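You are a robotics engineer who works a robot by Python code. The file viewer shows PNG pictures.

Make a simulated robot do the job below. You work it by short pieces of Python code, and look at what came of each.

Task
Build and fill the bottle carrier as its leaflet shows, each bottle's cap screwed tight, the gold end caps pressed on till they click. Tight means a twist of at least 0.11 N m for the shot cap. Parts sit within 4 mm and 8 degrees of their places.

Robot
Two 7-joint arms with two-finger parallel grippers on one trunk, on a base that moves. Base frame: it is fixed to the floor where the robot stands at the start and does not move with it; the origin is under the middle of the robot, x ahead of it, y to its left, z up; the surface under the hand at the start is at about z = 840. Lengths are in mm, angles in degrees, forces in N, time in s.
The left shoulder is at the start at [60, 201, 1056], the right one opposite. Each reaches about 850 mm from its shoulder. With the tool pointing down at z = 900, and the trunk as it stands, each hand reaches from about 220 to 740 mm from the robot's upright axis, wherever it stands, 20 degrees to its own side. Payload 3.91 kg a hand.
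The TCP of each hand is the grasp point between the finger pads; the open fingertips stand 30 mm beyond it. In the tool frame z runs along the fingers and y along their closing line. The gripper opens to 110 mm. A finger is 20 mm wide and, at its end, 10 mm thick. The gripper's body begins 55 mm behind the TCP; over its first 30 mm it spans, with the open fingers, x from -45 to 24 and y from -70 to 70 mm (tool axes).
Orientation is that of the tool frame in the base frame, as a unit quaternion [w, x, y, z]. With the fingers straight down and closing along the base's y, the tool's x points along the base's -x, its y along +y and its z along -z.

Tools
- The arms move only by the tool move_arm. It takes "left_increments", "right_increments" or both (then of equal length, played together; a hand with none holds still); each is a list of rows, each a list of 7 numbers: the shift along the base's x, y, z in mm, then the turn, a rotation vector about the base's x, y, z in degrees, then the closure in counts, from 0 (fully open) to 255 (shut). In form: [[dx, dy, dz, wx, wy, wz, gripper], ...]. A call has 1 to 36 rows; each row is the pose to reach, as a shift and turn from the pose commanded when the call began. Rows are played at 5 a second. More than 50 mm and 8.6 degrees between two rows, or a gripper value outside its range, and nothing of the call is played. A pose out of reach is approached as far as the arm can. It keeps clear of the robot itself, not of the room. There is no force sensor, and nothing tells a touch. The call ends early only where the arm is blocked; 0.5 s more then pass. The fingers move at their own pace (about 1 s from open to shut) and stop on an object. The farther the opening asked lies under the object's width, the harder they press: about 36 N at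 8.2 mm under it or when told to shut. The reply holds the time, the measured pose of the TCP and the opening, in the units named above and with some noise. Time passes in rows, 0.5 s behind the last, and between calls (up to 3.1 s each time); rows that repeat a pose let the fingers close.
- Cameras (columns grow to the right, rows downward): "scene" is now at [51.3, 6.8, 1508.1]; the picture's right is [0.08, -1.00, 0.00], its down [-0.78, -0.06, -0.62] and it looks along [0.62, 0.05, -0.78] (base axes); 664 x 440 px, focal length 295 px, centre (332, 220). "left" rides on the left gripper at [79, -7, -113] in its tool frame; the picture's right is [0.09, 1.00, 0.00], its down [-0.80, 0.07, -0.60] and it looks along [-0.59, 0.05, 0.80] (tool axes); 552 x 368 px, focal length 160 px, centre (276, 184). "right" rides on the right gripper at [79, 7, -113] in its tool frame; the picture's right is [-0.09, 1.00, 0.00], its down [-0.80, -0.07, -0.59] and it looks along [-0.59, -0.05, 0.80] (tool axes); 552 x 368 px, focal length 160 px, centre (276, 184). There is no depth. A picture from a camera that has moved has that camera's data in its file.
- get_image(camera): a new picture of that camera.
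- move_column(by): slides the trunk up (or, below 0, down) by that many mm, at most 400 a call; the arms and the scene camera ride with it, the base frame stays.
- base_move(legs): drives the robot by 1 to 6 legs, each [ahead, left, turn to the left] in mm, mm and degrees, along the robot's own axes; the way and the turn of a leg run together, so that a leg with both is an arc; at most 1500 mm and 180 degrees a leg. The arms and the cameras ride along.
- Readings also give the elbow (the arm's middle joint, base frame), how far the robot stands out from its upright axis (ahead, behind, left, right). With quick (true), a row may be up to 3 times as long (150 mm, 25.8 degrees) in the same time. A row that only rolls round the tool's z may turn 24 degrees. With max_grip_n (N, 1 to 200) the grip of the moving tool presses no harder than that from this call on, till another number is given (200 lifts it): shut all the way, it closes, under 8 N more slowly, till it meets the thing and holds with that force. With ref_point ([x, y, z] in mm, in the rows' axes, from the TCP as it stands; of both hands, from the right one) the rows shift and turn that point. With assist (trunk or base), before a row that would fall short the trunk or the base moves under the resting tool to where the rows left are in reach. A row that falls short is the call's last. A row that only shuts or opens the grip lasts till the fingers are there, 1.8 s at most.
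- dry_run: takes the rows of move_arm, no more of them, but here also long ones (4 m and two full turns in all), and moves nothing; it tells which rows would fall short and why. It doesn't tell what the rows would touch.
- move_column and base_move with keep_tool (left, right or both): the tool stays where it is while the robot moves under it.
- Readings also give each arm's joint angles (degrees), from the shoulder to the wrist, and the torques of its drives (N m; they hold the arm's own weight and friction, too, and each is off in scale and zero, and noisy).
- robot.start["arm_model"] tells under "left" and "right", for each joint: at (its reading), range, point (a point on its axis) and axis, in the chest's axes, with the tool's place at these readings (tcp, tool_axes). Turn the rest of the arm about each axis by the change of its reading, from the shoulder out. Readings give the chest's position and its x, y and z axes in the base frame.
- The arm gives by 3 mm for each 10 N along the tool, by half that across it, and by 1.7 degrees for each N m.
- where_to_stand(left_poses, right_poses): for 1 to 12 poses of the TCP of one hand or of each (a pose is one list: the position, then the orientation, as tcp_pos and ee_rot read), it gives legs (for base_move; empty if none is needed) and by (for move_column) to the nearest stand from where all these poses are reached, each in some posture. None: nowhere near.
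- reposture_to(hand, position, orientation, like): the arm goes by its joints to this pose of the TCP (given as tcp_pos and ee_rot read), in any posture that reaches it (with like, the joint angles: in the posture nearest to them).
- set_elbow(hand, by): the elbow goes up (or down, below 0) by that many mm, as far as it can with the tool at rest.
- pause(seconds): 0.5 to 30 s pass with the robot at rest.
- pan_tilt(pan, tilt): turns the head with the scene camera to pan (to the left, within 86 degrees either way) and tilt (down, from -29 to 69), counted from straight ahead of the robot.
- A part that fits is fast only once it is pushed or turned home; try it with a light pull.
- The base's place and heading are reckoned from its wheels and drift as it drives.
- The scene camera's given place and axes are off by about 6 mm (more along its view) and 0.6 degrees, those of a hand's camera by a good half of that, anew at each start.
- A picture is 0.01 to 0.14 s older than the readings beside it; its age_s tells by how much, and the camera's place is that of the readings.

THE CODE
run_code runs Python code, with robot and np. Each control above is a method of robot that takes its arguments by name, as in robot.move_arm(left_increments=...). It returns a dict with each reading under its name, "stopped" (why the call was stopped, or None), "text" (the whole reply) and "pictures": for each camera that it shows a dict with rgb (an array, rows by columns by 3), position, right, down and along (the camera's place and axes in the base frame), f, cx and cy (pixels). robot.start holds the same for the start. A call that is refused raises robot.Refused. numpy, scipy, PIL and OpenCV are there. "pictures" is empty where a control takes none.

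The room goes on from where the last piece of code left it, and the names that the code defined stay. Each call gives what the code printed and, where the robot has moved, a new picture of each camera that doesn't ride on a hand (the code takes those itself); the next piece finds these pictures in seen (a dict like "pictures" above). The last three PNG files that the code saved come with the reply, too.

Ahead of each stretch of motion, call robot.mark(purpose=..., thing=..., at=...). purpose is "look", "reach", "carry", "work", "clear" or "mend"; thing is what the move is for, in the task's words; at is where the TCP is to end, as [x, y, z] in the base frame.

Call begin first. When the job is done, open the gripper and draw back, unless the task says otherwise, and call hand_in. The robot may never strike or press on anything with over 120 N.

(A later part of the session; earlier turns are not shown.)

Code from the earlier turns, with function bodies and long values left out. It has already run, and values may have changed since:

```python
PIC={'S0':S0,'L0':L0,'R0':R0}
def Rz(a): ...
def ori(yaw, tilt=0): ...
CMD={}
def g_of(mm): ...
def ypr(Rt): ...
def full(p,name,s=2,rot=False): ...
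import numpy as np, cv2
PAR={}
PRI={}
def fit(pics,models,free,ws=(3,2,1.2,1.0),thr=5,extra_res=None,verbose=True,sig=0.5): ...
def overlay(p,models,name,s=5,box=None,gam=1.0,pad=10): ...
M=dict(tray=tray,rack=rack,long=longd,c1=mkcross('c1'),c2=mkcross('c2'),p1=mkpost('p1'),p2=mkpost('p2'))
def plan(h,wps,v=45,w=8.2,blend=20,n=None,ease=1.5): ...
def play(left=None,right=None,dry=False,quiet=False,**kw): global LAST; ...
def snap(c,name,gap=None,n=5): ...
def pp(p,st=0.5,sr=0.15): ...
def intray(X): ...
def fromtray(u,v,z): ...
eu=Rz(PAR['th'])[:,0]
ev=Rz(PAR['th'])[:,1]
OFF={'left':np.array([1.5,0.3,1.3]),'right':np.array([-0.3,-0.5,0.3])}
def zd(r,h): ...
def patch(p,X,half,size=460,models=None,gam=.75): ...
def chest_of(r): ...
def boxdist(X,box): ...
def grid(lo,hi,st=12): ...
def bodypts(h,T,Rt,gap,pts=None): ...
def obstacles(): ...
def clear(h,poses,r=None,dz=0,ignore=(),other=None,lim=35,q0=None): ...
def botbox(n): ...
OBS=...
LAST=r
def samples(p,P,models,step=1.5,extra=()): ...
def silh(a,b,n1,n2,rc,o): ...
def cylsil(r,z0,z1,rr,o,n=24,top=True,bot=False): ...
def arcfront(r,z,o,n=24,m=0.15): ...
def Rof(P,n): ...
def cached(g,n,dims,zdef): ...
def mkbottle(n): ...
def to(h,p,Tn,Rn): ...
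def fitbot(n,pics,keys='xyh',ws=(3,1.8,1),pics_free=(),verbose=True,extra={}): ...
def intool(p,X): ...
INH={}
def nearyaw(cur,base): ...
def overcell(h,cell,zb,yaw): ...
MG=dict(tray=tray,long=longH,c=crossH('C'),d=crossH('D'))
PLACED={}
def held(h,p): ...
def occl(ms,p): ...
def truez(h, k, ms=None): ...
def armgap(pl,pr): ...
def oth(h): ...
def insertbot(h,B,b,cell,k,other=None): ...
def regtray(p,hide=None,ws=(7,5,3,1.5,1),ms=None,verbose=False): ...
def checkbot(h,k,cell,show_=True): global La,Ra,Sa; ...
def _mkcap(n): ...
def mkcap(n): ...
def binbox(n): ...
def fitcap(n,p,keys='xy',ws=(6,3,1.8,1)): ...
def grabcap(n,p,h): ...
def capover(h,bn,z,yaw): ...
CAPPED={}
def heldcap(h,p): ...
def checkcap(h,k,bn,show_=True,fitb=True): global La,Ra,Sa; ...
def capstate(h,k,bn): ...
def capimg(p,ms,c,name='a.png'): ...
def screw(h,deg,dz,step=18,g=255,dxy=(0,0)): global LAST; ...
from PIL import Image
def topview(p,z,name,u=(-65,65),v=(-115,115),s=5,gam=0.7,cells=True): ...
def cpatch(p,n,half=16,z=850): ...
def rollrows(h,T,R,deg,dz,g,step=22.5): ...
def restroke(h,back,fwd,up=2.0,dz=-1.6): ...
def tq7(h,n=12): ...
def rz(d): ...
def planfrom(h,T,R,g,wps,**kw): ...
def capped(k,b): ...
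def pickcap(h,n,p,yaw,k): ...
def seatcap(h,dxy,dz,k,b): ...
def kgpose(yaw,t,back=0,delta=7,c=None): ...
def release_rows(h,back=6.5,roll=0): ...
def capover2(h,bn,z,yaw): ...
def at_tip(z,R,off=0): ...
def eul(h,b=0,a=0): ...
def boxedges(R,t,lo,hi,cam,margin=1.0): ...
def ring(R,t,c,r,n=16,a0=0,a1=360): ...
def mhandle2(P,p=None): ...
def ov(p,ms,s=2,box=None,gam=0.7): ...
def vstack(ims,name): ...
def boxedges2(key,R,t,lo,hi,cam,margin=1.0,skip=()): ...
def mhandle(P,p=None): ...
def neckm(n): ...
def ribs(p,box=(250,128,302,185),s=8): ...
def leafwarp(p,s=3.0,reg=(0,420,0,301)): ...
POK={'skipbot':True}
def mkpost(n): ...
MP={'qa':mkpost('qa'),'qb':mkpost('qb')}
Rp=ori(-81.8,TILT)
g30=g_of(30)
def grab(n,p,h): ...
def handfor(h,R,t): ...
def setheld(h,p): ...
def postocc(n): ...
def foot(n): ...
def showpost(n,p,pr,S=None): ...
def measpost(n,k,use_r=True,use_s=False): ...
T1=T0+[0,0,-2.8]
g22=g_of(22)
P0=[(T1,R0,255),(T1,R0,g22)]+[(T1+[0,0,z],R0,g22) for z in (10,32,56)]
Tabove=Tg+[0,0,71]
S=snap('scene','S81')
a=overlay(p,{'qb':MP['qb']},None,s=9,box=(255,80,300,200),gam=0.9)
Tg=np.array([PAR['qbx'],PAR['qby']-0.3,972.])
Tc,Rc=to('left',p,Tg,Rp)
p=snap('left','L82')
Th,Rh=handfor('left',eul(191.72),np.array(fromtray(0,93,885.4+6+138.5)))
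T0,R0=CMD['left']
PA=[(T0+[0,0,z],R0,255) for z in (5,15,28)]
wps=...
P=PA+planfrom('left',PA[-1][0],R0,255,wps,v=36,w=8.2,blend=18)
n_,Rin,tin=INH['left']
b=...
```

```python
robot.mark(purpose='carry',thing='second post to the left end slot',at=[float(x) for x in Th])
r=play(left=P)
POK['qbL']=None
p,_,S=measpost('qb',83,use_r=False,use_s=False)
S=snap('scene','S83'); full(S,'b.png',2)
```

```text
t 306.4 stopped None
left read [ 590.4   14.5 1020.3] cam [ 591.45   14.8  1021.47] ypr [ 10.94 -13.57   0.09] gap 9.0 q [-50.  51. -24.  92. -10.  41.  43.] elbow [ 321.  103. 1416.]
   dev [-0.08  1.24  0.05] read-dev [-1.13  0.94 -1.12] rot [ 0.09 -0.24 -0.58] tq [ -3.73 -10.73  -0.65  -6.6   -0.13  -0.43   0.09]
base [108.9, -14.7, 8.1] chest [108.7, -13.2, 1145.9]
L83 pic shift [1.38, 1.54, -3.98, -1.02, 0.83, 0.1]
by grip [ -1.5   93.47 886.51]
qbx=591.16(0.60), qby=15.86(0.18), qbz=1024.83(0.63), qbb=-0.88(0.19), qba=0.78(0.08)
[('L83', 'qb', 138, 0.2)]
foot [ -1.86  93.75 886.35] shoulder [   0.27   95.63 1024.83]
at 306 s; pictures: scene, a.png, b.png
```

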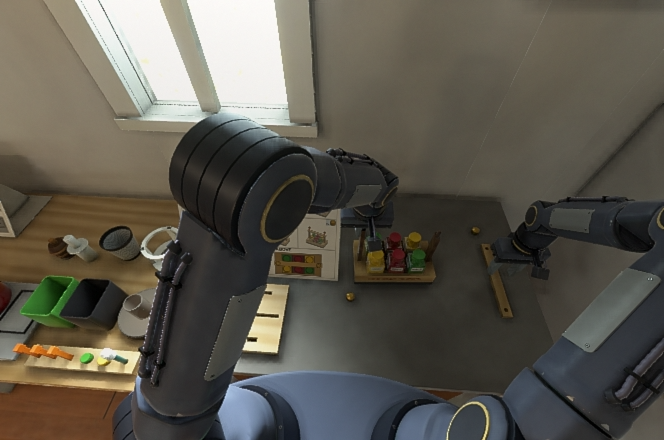

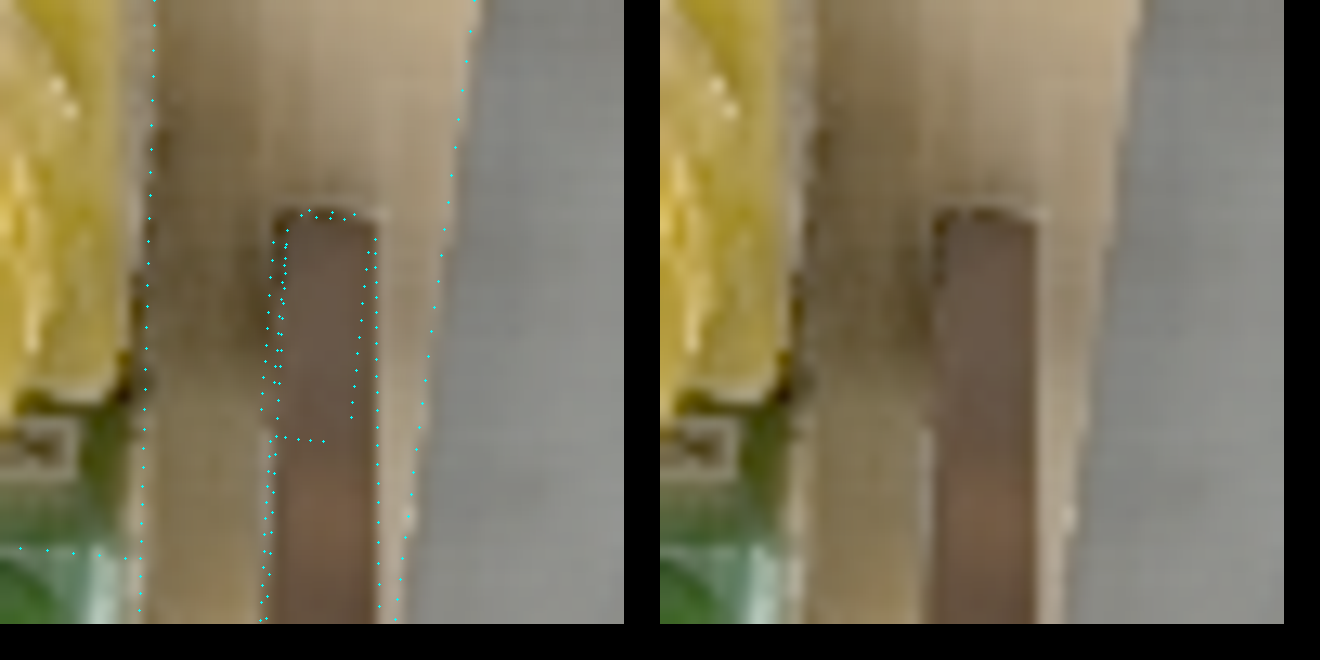

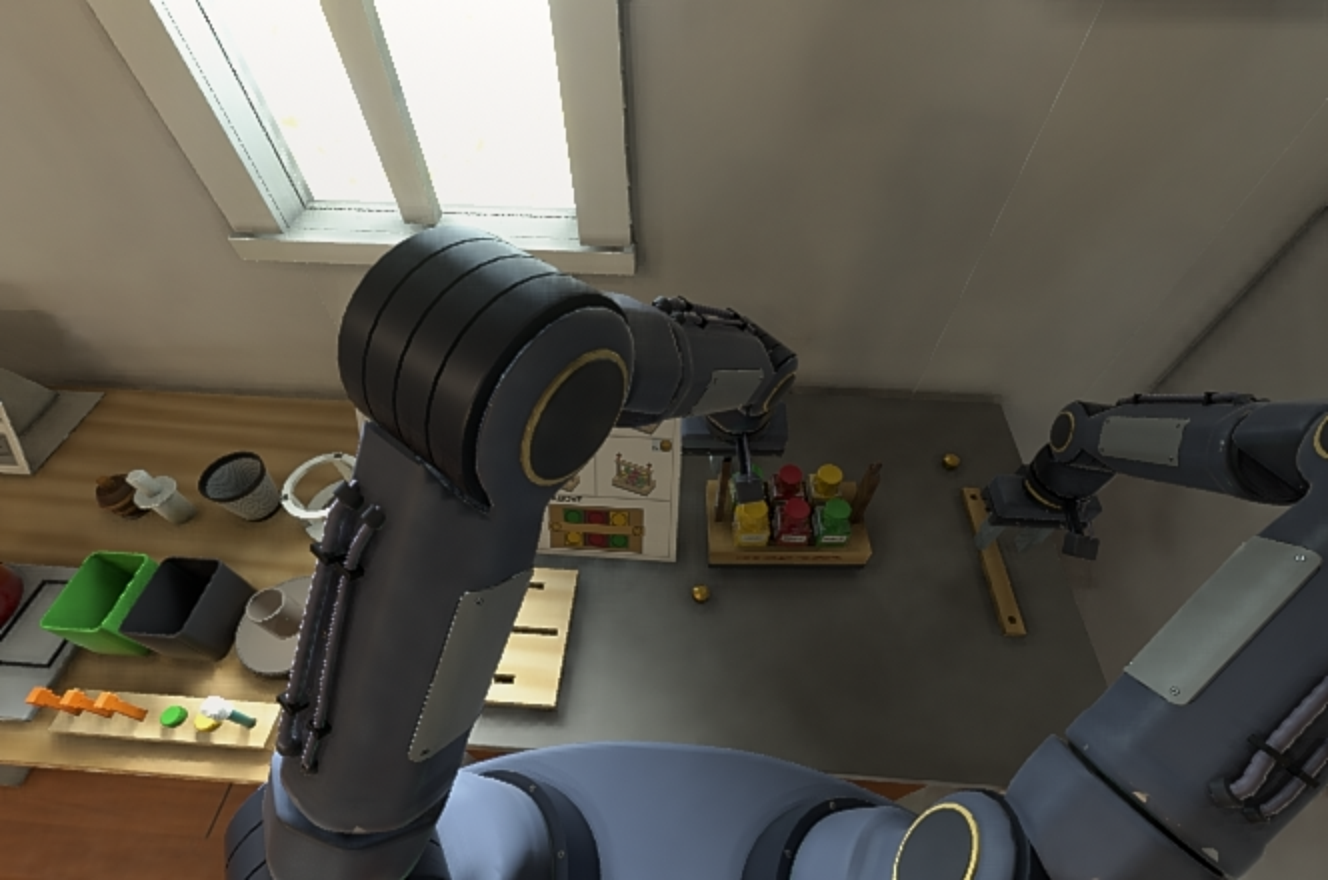

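```python
def reg2(p,ms,st=1.5,sr=0.22,ws=(3,2,1.2,1),thr=4):
    ks=pp(p,st,sr)
    for k in ks: PAR[k]=0.; PRI[k]=(0.,st if int(k[-1])<3 else sr)
    fit([p],ms,ks,ws=ws,thr=thr)
def occl(ms):
    # wrap: occluders only
    out={}
    for n,m in ms.items():
        def f(P,p=None,m=m):
            a=m(P,p); return np.zeros((0,2,3)),(a[1] or [])
        out[n]=f
    return out
msall=dict(MG); msall.update(PLACED); msall.update(CAPPED)
overlay(p,dict(msall,qa=MP['qa'],qb=MP['qb']),'a.png',s=7,box=(130,40,320,190),gam=0.75)
print({n:(round(PAR[n+'x'],1),round(PAR[n+'y'],1),round(PAR[n+'z'],1)) for n in CAPPED})
```

```text
{'kg1': (595.0, -133.8, 945.4), 'ky1': (573.8, -32.3, 945.4), 'ky2': (644.9, -123.8, 945.9), 'kg2': (625.9, -21.5, 946.7), 'kr1': (633.7, -72.2, 947.5), 'kr2': (584.7, -83.5, 945.1)}
at 306 s; pictures: a.png
```

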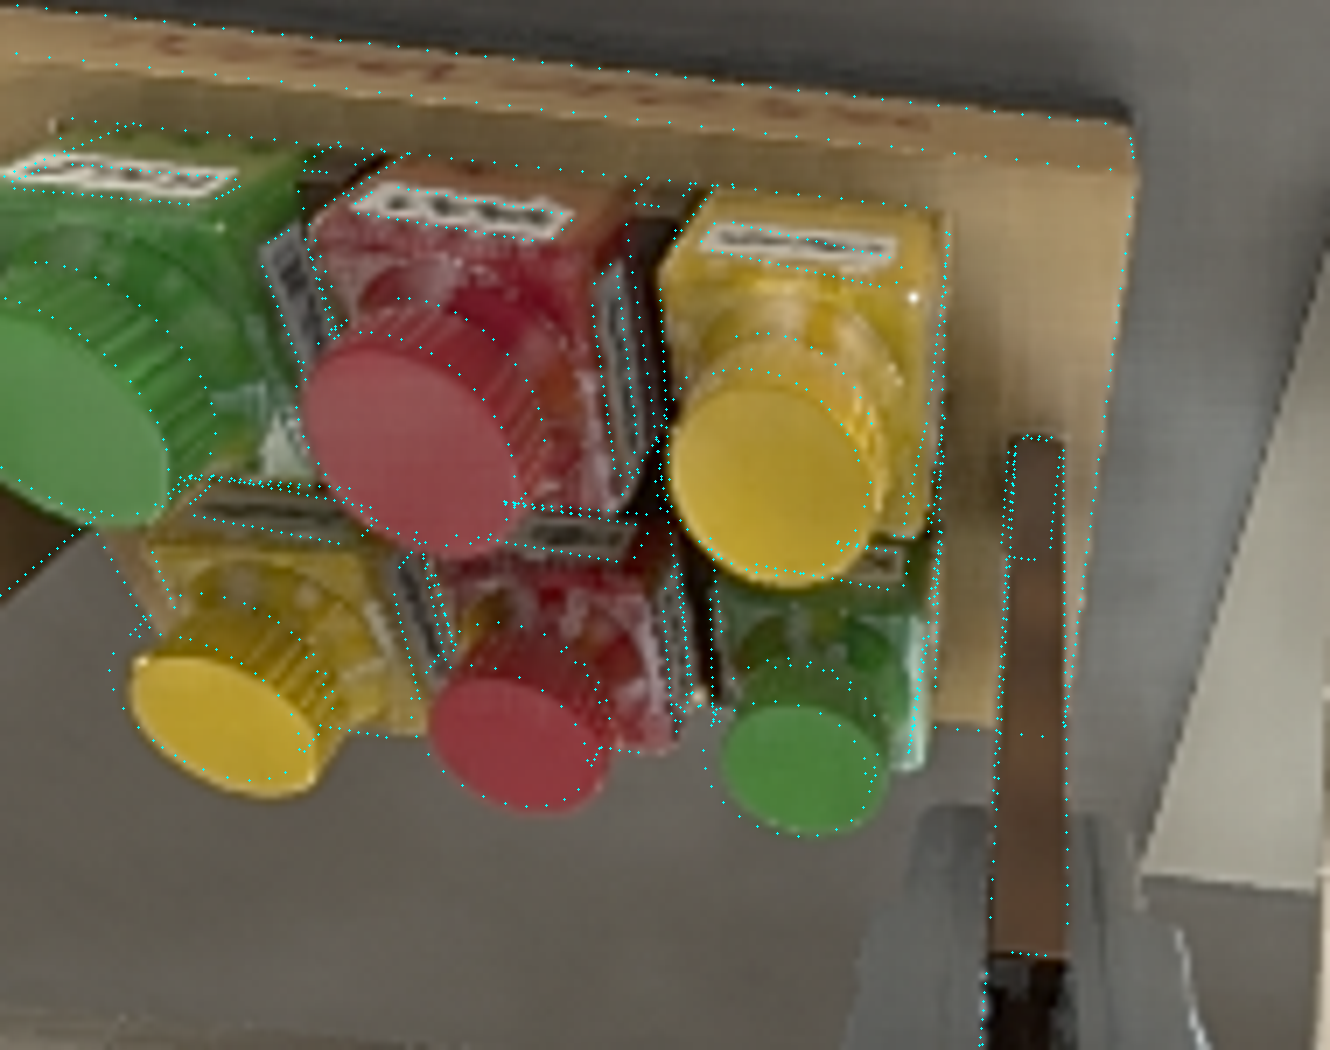

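```python
def rimm(P,p=None):
    seg,occ=MG['tray'](P,p); seg=np.array(seg)
    keep=np.abs(seg[:,:,2]-P['tz']).max(1)<0.5
    return seg[keep],(occ or [])
def botocc(P,p=None):
    o=[]
    for cu in (26.2,-26.2):
        for cv_ in (-52.2,0,52.2):
            t=np.array(fromtray(cu,cv_,0.)); R=eul(11.72)
            o+=[(R,t,(-21.8,-21.8,853),(21.8,21.8,919)),(R,t,(-16.5,-16.5,919),(16.5,16.5,947.5))]
    return np.zeros((0,2,3)),o
def rimall(extra=()):
    def f(P,p=None):
        s,o=rimm(P,p); o=list(o)+botocc(P)[1]
        for n in extra: o+=postocc(n)(P)[1]
        return s,o
    return f
def regrim(p,extra=('qa','qb'),**kw):
    reg2(p,{'rim':rimall(extra)},**kw)
setheld('left',p)
regrim(p)
setheld('left',p); print('by grip',intray(foot('qb')))
overlay(p,{'rim':rimall(('qa','qb')),'qb':MP['qb']},'a.png',s=6,box=(90,30,320,190),gam=0.75)
regrim(S,st=1.0,sr=0.05,ws=(2,1.2,1))
overlay(S,{'rim':rimall(('qa','qb')),'qb':MP['qb']},'b.png',s=14,box=(345,222,445,288),gam=0.7)
```

```text
L83_0=-1.07(0.44), L83_1=-1.38(0.43), L83_2=-1.37(0.56), L83_3=-0.05(0.16), L83_4=0.05(0.19), L83_5=0.08(0.08)
[('L83', 'rim', 176, 0.28)]
by grip [ -2.28  92.91 889.07]
S83_0=0.06(0.69), S83_1=-0.04(0.64), S83_2=-0.24(0.87), S83_3=0.00(0.04), S83_4=0.00(0.04), S83_5=0.00(0.05)
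[('S83', 'rim', 110, 0.11)]
at 306 s; pictures: a.png, b.png
```

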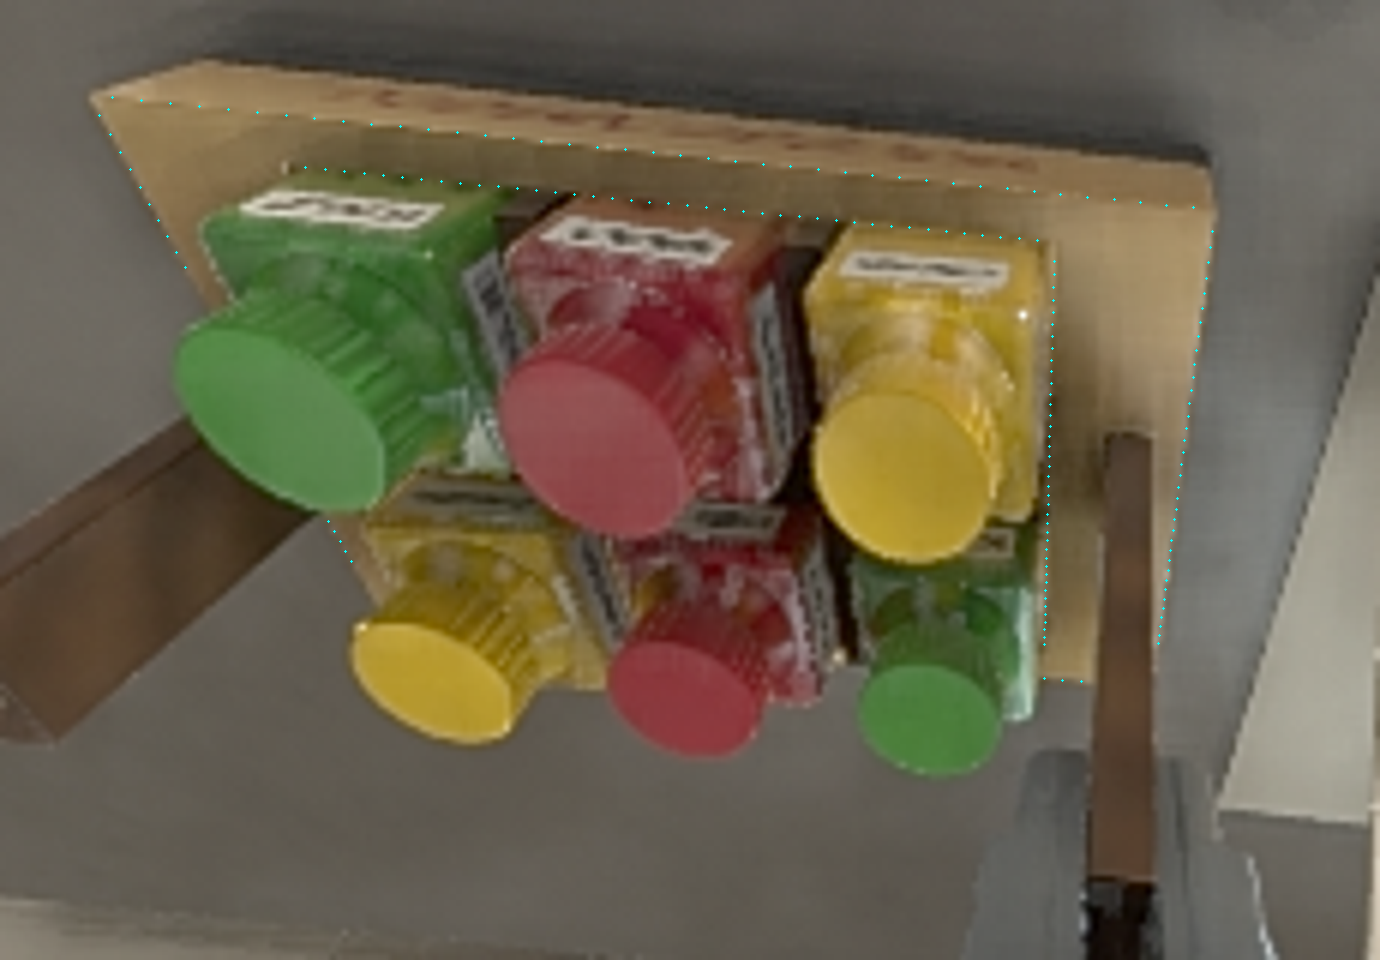

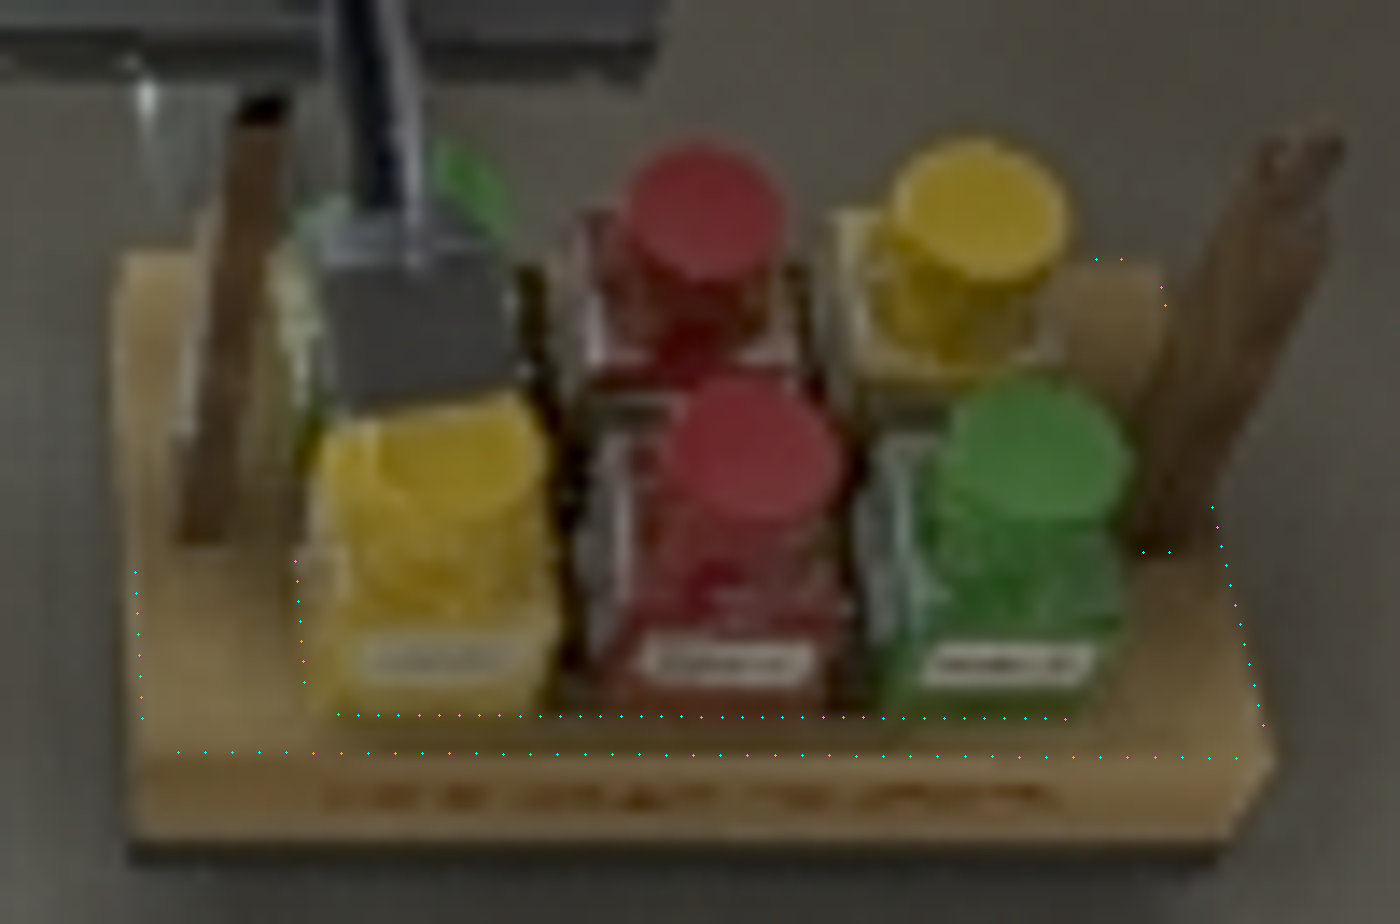

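```python
T0,R0=CMD['left']
d=2.1*eu-0.6*ev+np.array([0,0,-2.2])
robot.mark(purpose='carry',thing='second post into the left end slot',at=[float(x) for x in T0+d-[0,0,34]])
r=play(left=[(T0+d*np.array([1,1,0.3]),R0,255),(T0+d,R0,255)])
p=snap('left','L84'); setheld('left',p); regrim(p); setheld('left',p); print('by grip',intray(foot('qb')),PAR['qbh'])
showpost('qb',p,None)
Image.fromarray(np.hstack([ribs(PIC[k],box=(266,92,292,118),s=14) for k in ('L76','L77','L83','L84')])).save('b.png')
```

```text
t 307.3 stopped None
left read [ 593.4   13.1 1019.9] cam [ 593.54   13.43 1017.78] ypr [ 11.34 -13.51   0.16] gap 9.0 q [-50.  52. -24.  91. -10.  41.  43.] elbow [ 320.  103. 1413.]
   dev [-0.17  0.03 -1.44] read-dev [-0.31 -0.29  0.68] rot [ 0.15 -0.17 -0.16] tq [ -3.09 -10.85  -0.28  -7.74  -0.02  -0.45   0.  ]
base [108.9, -14.7, 8.1] chest [108.7, -13.2, 1145.9]
L84_0=-0.29(0.43), L84_1=-0.53(0.42), L84_2=-0.07(0.52), L84_3=-0.13(0.16), L84_4=-0.03(0.19), L84_5=0.17(0.07)
[('L84', 'rim', 177, 0.23)]
by grip [  0.44  91.77 886.68] -168.2734309172001
at 307 s; pictures: scene, a.png, b.png
```

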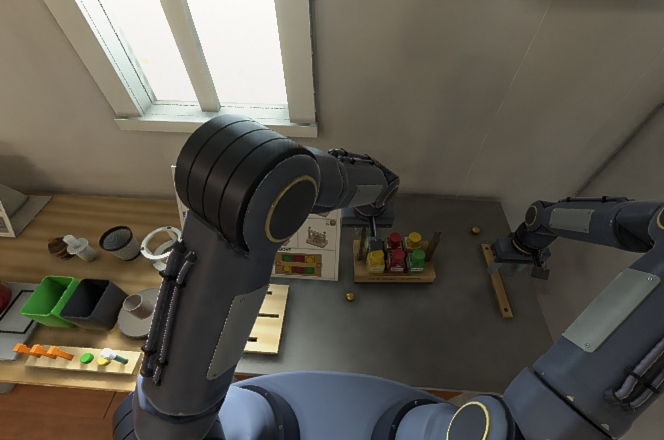

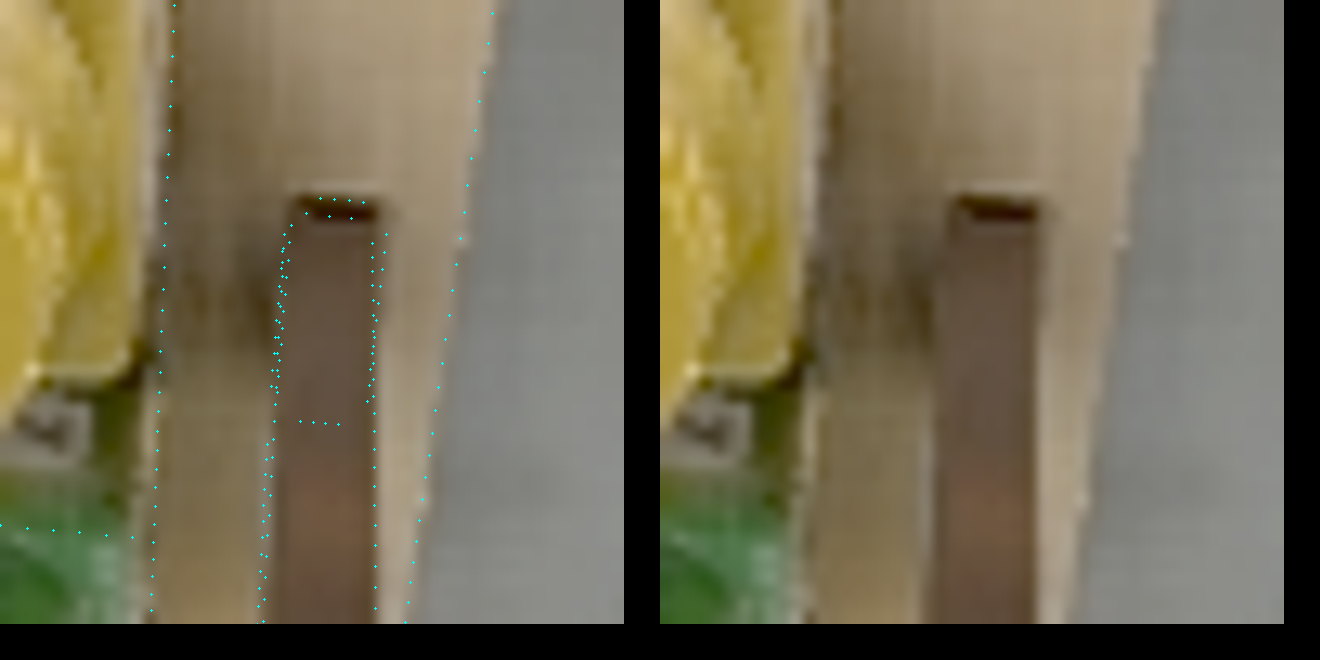

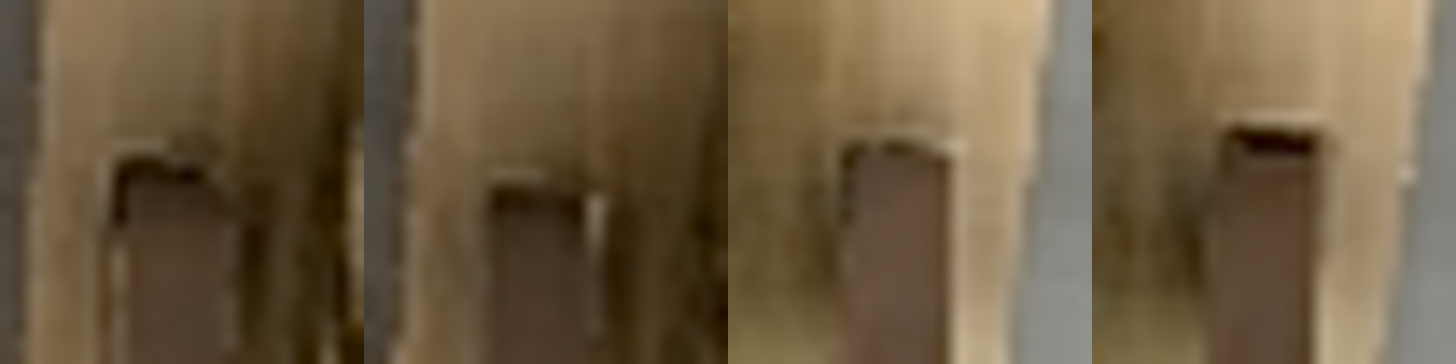

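```python
T0,R0=CMD['left']
d=-0.7*eu+0.95*ev
r=play(left=[(T0+d+[0,0,0.2],R0,255),(T0+d+[0,0,-0.6],R0,255),(T0+d+[0,0,-3],R0,255),(T0+d+[0,0,-6],R0,255)])
p=snap('left','L85'); setheld('left',p); regrim(p); setheld('left',p); print('by grip',intray(foot('qb')),PAR['qbh'])
showpost('qb',p,None)
Image.fromarray(np.hstack([ribs(PIC[k],box=(266,92,292,118),s=14) for k in ('L77','L83','L84','L85')])).save('b.png')
```

```text
t 308.5 stopped None
left read [ 594.6   13.3 1014.1] cam [ 593.46   14.   1012.3 ] ypr [ 11.44 -13.24   0.2 ] gap 9.0 q [-50.  52. -24.  91. -10.  40.  43.] elbow [ 323.  101. 1411.]
   dev [ 0.62 -0.18 -0.92] read-dev [ 1.77 -0.88  0.88] rot [ 0.13  0.1  -0.05] tq [ -3.48 -11.08  -0.78  -7.99  -0.17  -0.66   0.03]
base [108.9, -14.7, 8.1] chest [108.6, -13.2, 1145.9]
L85_0=-0.27(0.40), L85_1=-0.41(0.39), L85_2=0.34(0.51), L85_3=-0.05(0.15), L85_4=-0.00(0.18), L85_5=0.04(0.07)
[('L85', 'rim', 175, 0.17)]
by grip [ -0.13  92.74 881.61] -168.29226852471604
at 308 s; pictures: scene, a.png, b.png
```

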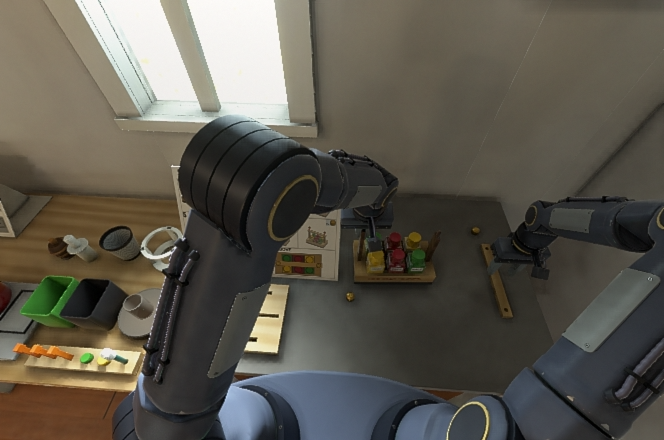

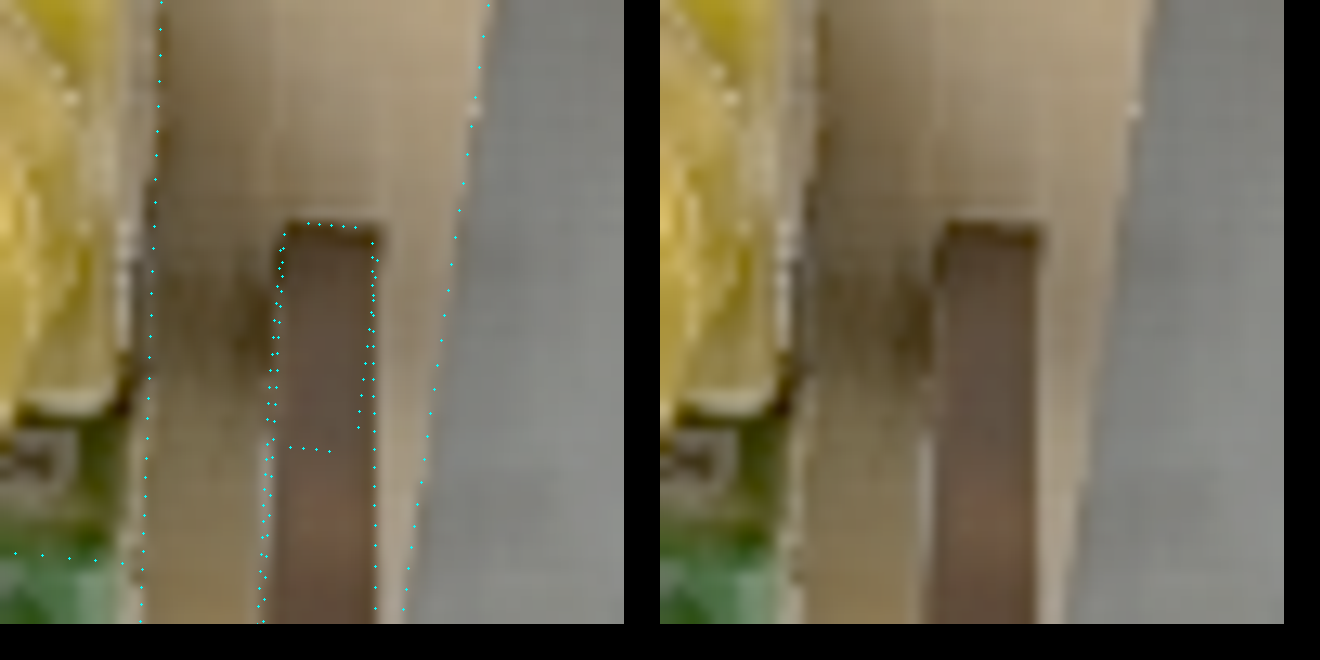

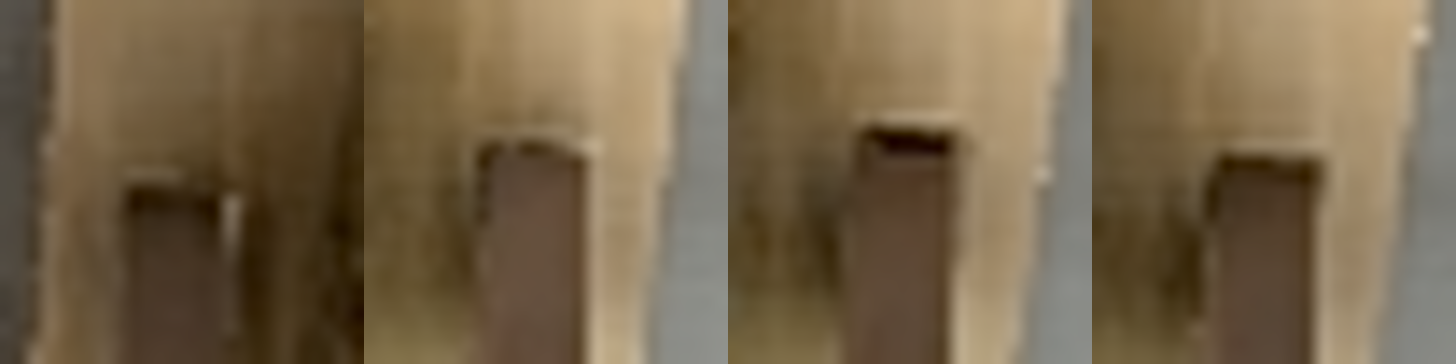

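```python
T0,R0=CMD['left']; z0=LAST['left_tcp_pos'][2]
r=play(left=plan('left',[(T0+[0,0,-24],R0,255)],v=7))
dz=r['left_tcp_pos'][2]-CMD['left'][0][2]; print('dz',dz)
assert dz<3.2
robot.mark(purpose='work',thing='press the second post home',at=[float(x) for x in T0+[0,0,-30]])
r=play(left=plan('left',[(T0+[0,0,-39.5],R0,255)],v=3.5))
dz=r['left_tcp_pos'][2]-CMD['left'][0][2]; print('dz',dz,'travel',z0-r['left_tcp_pos'][2])
p=snap('left','L86'); setheld('left',p); regrim(p); setheld('left',p); print(intray(foot('qb')),PAR['qbz'])
robot.mark(purpose='work',thing='light pull on the second post',at=[float(x) for x in T0+[0,0,-29]])
T0,R0=CMD['left']
r=play(left=plan('left',[(T0+[0,0,min(dz,10.5)+2.6],R0,255)],v=5))
p=snap('left','L87'); regrim(p); setheld('left',p); print(intray(foot('qb')),PAR['qbz'])
Image.fromarray(np.hstack([ribs(PIC[k],box=(255,95,305,200),s=8) for k in ('L85','L86','L87')])).save('a.png')
```

```text
t 309.9 stopped None
left read [594.6  13.5 989.4] cam [593.36  14.86 989.11] ypr [ 11.53 -13.2    0.16] gap 9.0 q [-49.  55. -23.  92.  -9.  37.  43.] elbow [ 334.   91. 1398.]
   dev [ 0.52  0.68 -0.11] read-dev [ 1.77 -0.68  0.18] rot [0.09 0.14 0.03] tq [ -3.28 -11.09  -1.08  -7.35  -0.2   -0.93   0.06]
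base [108.9, -14.7, 8.1] chest [108.4, -13.3, 1145.9]
dz 0.17893739983082924
t 311.3 stopped None
left read [595.   14.1 984.5] cam [594.92  13.27 983.6 ] ypr [ 11.55 -13.42   0.11] gap 9.0 q [-49.  56. -24.  91. -10.  36.  44.] elbow [ 338.   91. 1399.]
   dev [ 2.08 -0.91  9.88] read-dev [ 2.17 -0.08 10.78] rot [ 0.08 -0.08  0.04] tq [-1.45 -3.76  0.23 -0.66  0.31 -1.01  0.1 ]
base [108.8, -14.6, 8.1] chest [105.5, -13.1, 1146.8]
dz 10.778937399830852 travel 29.600000000000023
L86_0=-1.79(0.36), L86_1=0.14(0.32), L86_2=-0.79(0.53), L86_3=0.07(0.16), L86_4=0.02(0.21), L86_5=0.04(0.08)
[('L86', 'rim', 172, 0.24)]
[  0.18  92.66 851.78] 990.2881965972558
t 312.5 stopped None
left read [593.8  14.1 987.3] cam [593.95  13.98 987.76] ypr [ 11.39 -13.45   0.1 ] gap 9.0 q [-49.  55. -24.  92. -10.  37.  43.] elbow [ 333.   94. 1400.]
   dev [ 1.12 -0.2   0.94] read-dev [ 0.97 -0.08  0.48] rot [ 0.08 -0.12 -0.12] tq [ -4.1  -11.47  -0.84  -6.91  -0.15  -0.54   0.07]
base [108.9, -14.7, 8.1] chest [108.2, -13.4, 1146.2]
L87_0=-0.80(0.33), L87_1=-0.38(0.30), L87_2=-1.27(0.47), L87_3=-0.06(0.14), L87_4=-0.03(0.19), L87_5=0.14(0.07)
[('L87', 'rim', 177, 0.2)]
[  0.36  92.51 855.46] 993.964658412725
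at 313 s; pictures: scene, a.png
```

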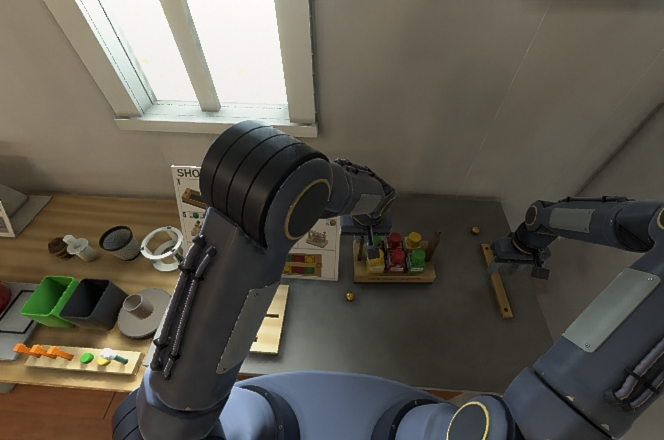

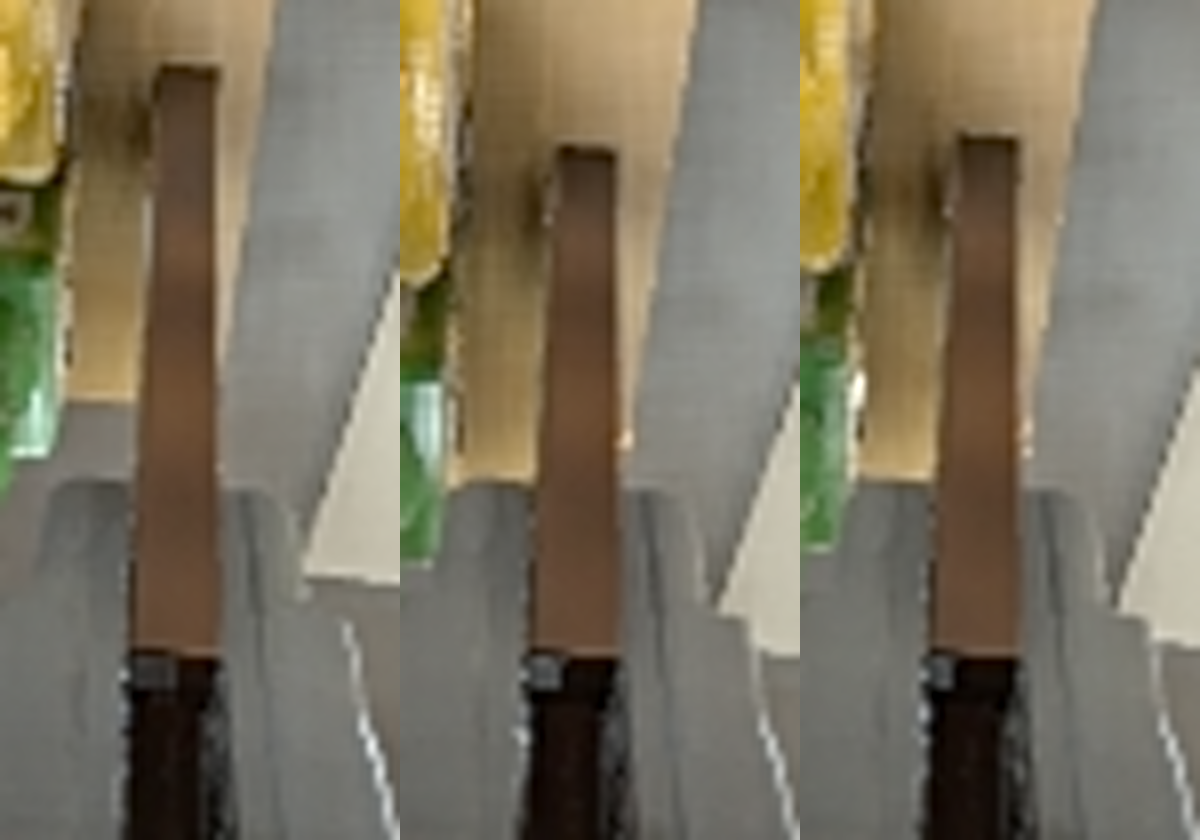

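```python
T0,R0=CMD['left']
robot.mark(purpose='mend',thing='second post did not hold: lift it clear and press it home again',at=[float(x) for x in T0+[0,0,32]])
r=play(left=plan('left',[(T0+[0,0,33],R0,255)],v=9))
p=snap('left','L88'); setheld('left',p); regrim(p); setheld('left',p); print('by grip',intray(foot('qb')),PAR['qbh'],PAR['qba'],PAR['qbb'])
showpost('qb',p,None)
Image.fromarray(np.hstack([ribs(PIC[k],box=(266,92,292,118),s=14) for k in ('L83','L84','L85','L88')])).save('b.png')
```

```text
t 314.1 stopped None
left read [ 595.2   14.3 1019.6] cam [ 595.28   13.77 1020.4 ] ypr [ 11.45 -13.54   0.04] gap 9.0 q [-50.  51. -24.  91. -10.  41.  43.] elbow [ 320.  103. 1416.]
   dev [ 2.45 -0.41  0.58] read-dev [ 2.37  0.12 -0.22] rot [ 0.03 -0.21 -0.08] tq [ -3.59 -10.68  -0.32  -7.46  -0.01  -0.21   0.03]
base [108.9, -14.6, 8.1] chest [108.2, -13.3, 1146.4]
L88_0=-1.27(0.43), L88_1=-0.28(0.41), L88_2=-1.61(0.51), L88_3=0.05(0.15), L88_4=-0.02(0.19), L88_5=0.09(0.07)
[('L88', 'rim', 179, 0.2)]
by grip [  1.4   92.32 887.76] -168.27144300121964 -0.030026552043544614 0.2407788636149265
at 314 s; pictures: scene, a.png, b.png
```

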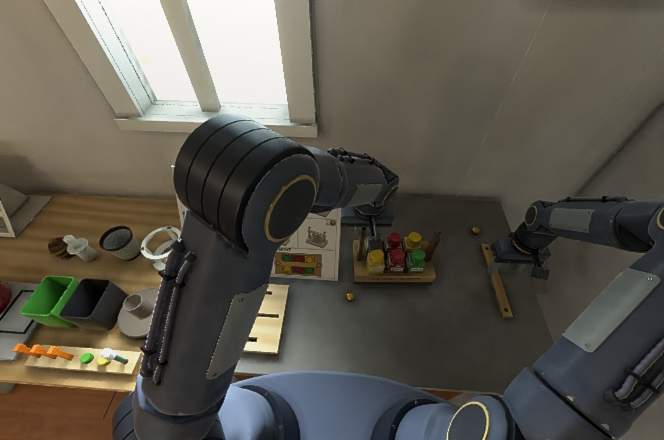

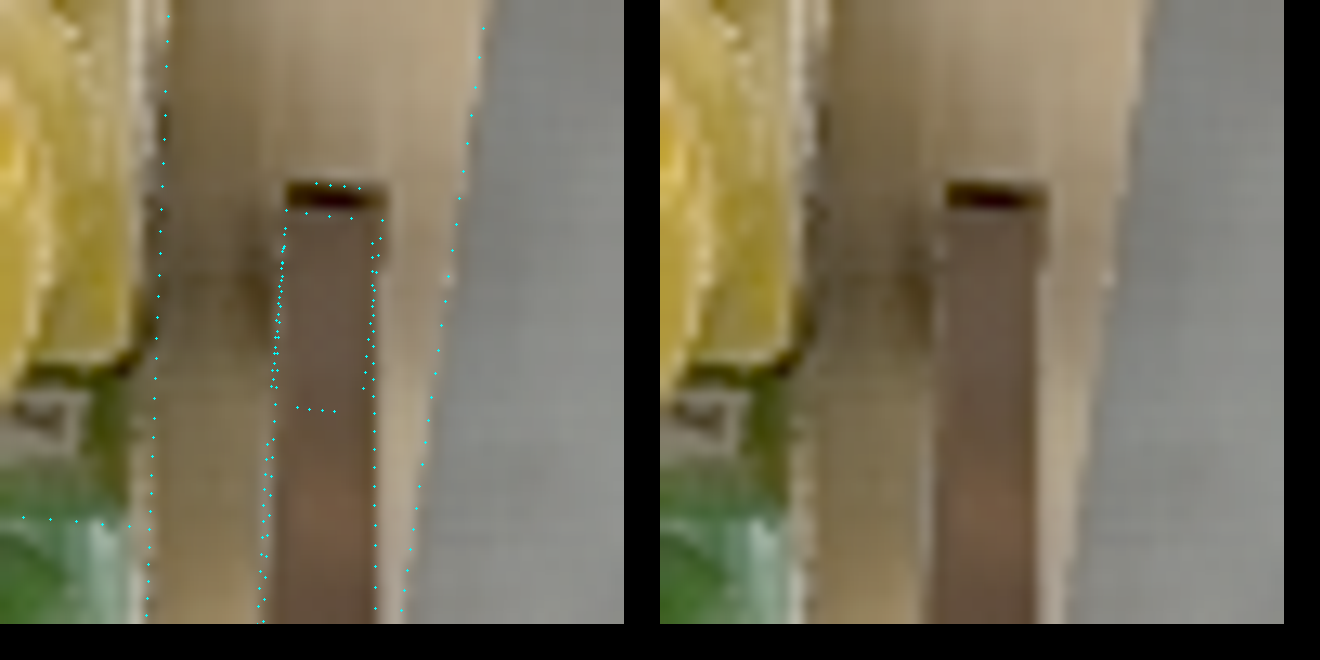

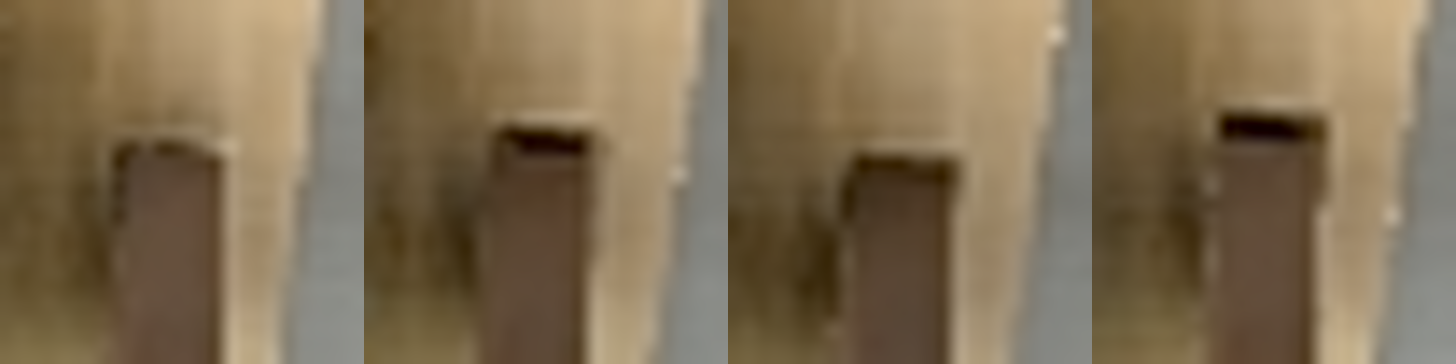

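```python
T0,R0=CMD['left']
d=-0.6*eu+0.35*ev
r=play(left=[(T0+d+[0,0,-0.8],R0,255),(T0+d+[0,0,-3.5],R0,255),(T0+d+[0,0,-8],R0,255)],quiet=True)
p=snap('left','L89'); setheld('left',p); regrim(p); setheld('left',p); f=intray(foot('qb')); print('by grip',f,r['left_tcp_pos'][2]-CMD['left'][0][2])
if f[2]<883:
    T0,R0=CMD['left']; rest=f[2]-851.8
    robot.mark(purpose='mend',thing='press the second post home again',at=[float(x) for x in T0+[0,0,-rest]])
    P=[(T0+[0,0,-z],R0,255) for z in (6,14,22,rest-1,rest+3,rest+7,rest+10.5,rest+13.5)]
    r=play(left=P)
    dz=r['left_tcp_pos'][2]-CMD['left'][0][2]; print('dz',dz)
    p=snap('left','L90'); setheld('left',p); regrim(p); setheld('left',p); print(intray(foot('qb')),PAR['qbz'])
    Image.fromarray(np.hstack([ribs(PIC[k],box=(255,95,305,200),s=8) for k in ('L86','L90')])).save('a.png')
```

```text
L89_0=-1.45(0.41), L89_1=-0.19(0.38), L89_2=-0.88(0.52), L89_3=0.04(0.15), L89_4=0.02(0.18), L89_5=0.09(0.08)
[('L89', 'rim', 176, 0.2)]
by grip [  0.09  92.98 880.52] 1.1789373998308292
t 317.5 stopped None
left read [595.   14.3 984. ] cam [592.92  13.95 984.38] ypr [ 11.37 -13.9    0.19] gap 9.1 q [-49.  56. -24.  92. -10.  36.  44.] elbow [ 334.   92. 1396.]
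   dev [ 0.75 -0.45 14.78] read-dev [ 2.83 -0.1  14.4 ] rot [ 0.25 -0.54 -0.13] tq [-0.16 -2.32  0.07  2.63  0.42  0.02  0.04]
base [108.8, -14.6, 8.1] chest [105.9, -14.0, 1146.4]
dz 14.396497848443232
L90_0=-0.63(0.36), L90_1=-0.91(0.32), L90_2=-1.31(0.52), L90_3=-0.03(0.16), L90_4=-0.03(0.21), L90_5=0.18(0.08)
[('L90', 'rim', 165, 0.23)]
[  0.44  92.39 852.03] 990.5293788327733
at 318 s; pictures: scene, a.png
```

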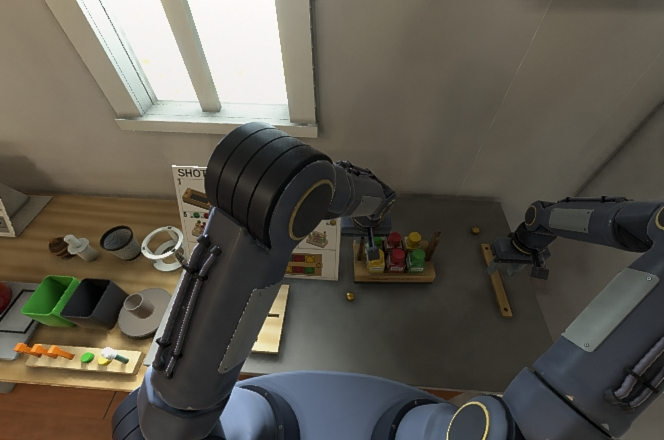

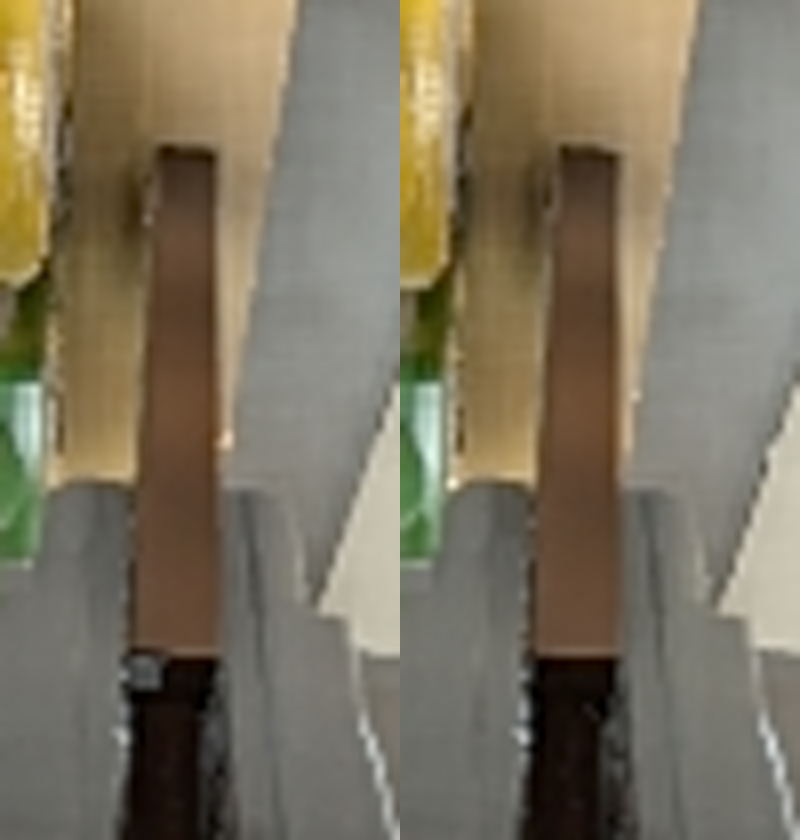

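```python
T0,R0=CMD['left']
robot.mark(purpose='work',thing='light pull on the second post',at=[float(x) for x in T0+[0,0,14]])
r=play(left=plan('left',[(T0+[0,0,16.6],R0,255)],v=6))
p=snap('left','L91'); regrim(p); setheld('left',p); print(intray(foot('qb')),PAR['qbz'])
Image.fromarray(np.hstack([ribs(PIC[k],box=(255,95,305,200),s=8) for k in ('L87','L90','L91')])).save('a.png')
```

```text
t 318.9 stopped None
left read [593.5  15.8 985.2] cam [594.55  15.25 986.32] ypr [ 11.45 -13.71   0.04] gap 9.0 q [-49.  55. -24.  92. -10.  36.  44.] elbow [ 332.   93. 1400.]
   dev [2.37 0.85 0.12] read-dev [ 1.33  1.4  -1.  ] rot [ 0.07 -0.38 -0.08] tq [ -3.28 -11.25  -0.37  -5.81   0.03  -0.16   0.02]
base [108.9, -14.7, 8.1] chest [107.5, -11.9, 1146.3]
L91_0=-1.54(0.34), L91_1=-1.35(0.31), L91_2=-0.99(0.49), L91_3=0.03(0.15), L91_4=0.03(0.19), L91_5=0.11(0.08)
[('L91', 'rim', 171, 0.2)]
[  0.8   92.92 854.3 ] 992.8003439057971
at 319 s; pictures: scene, a.png
```

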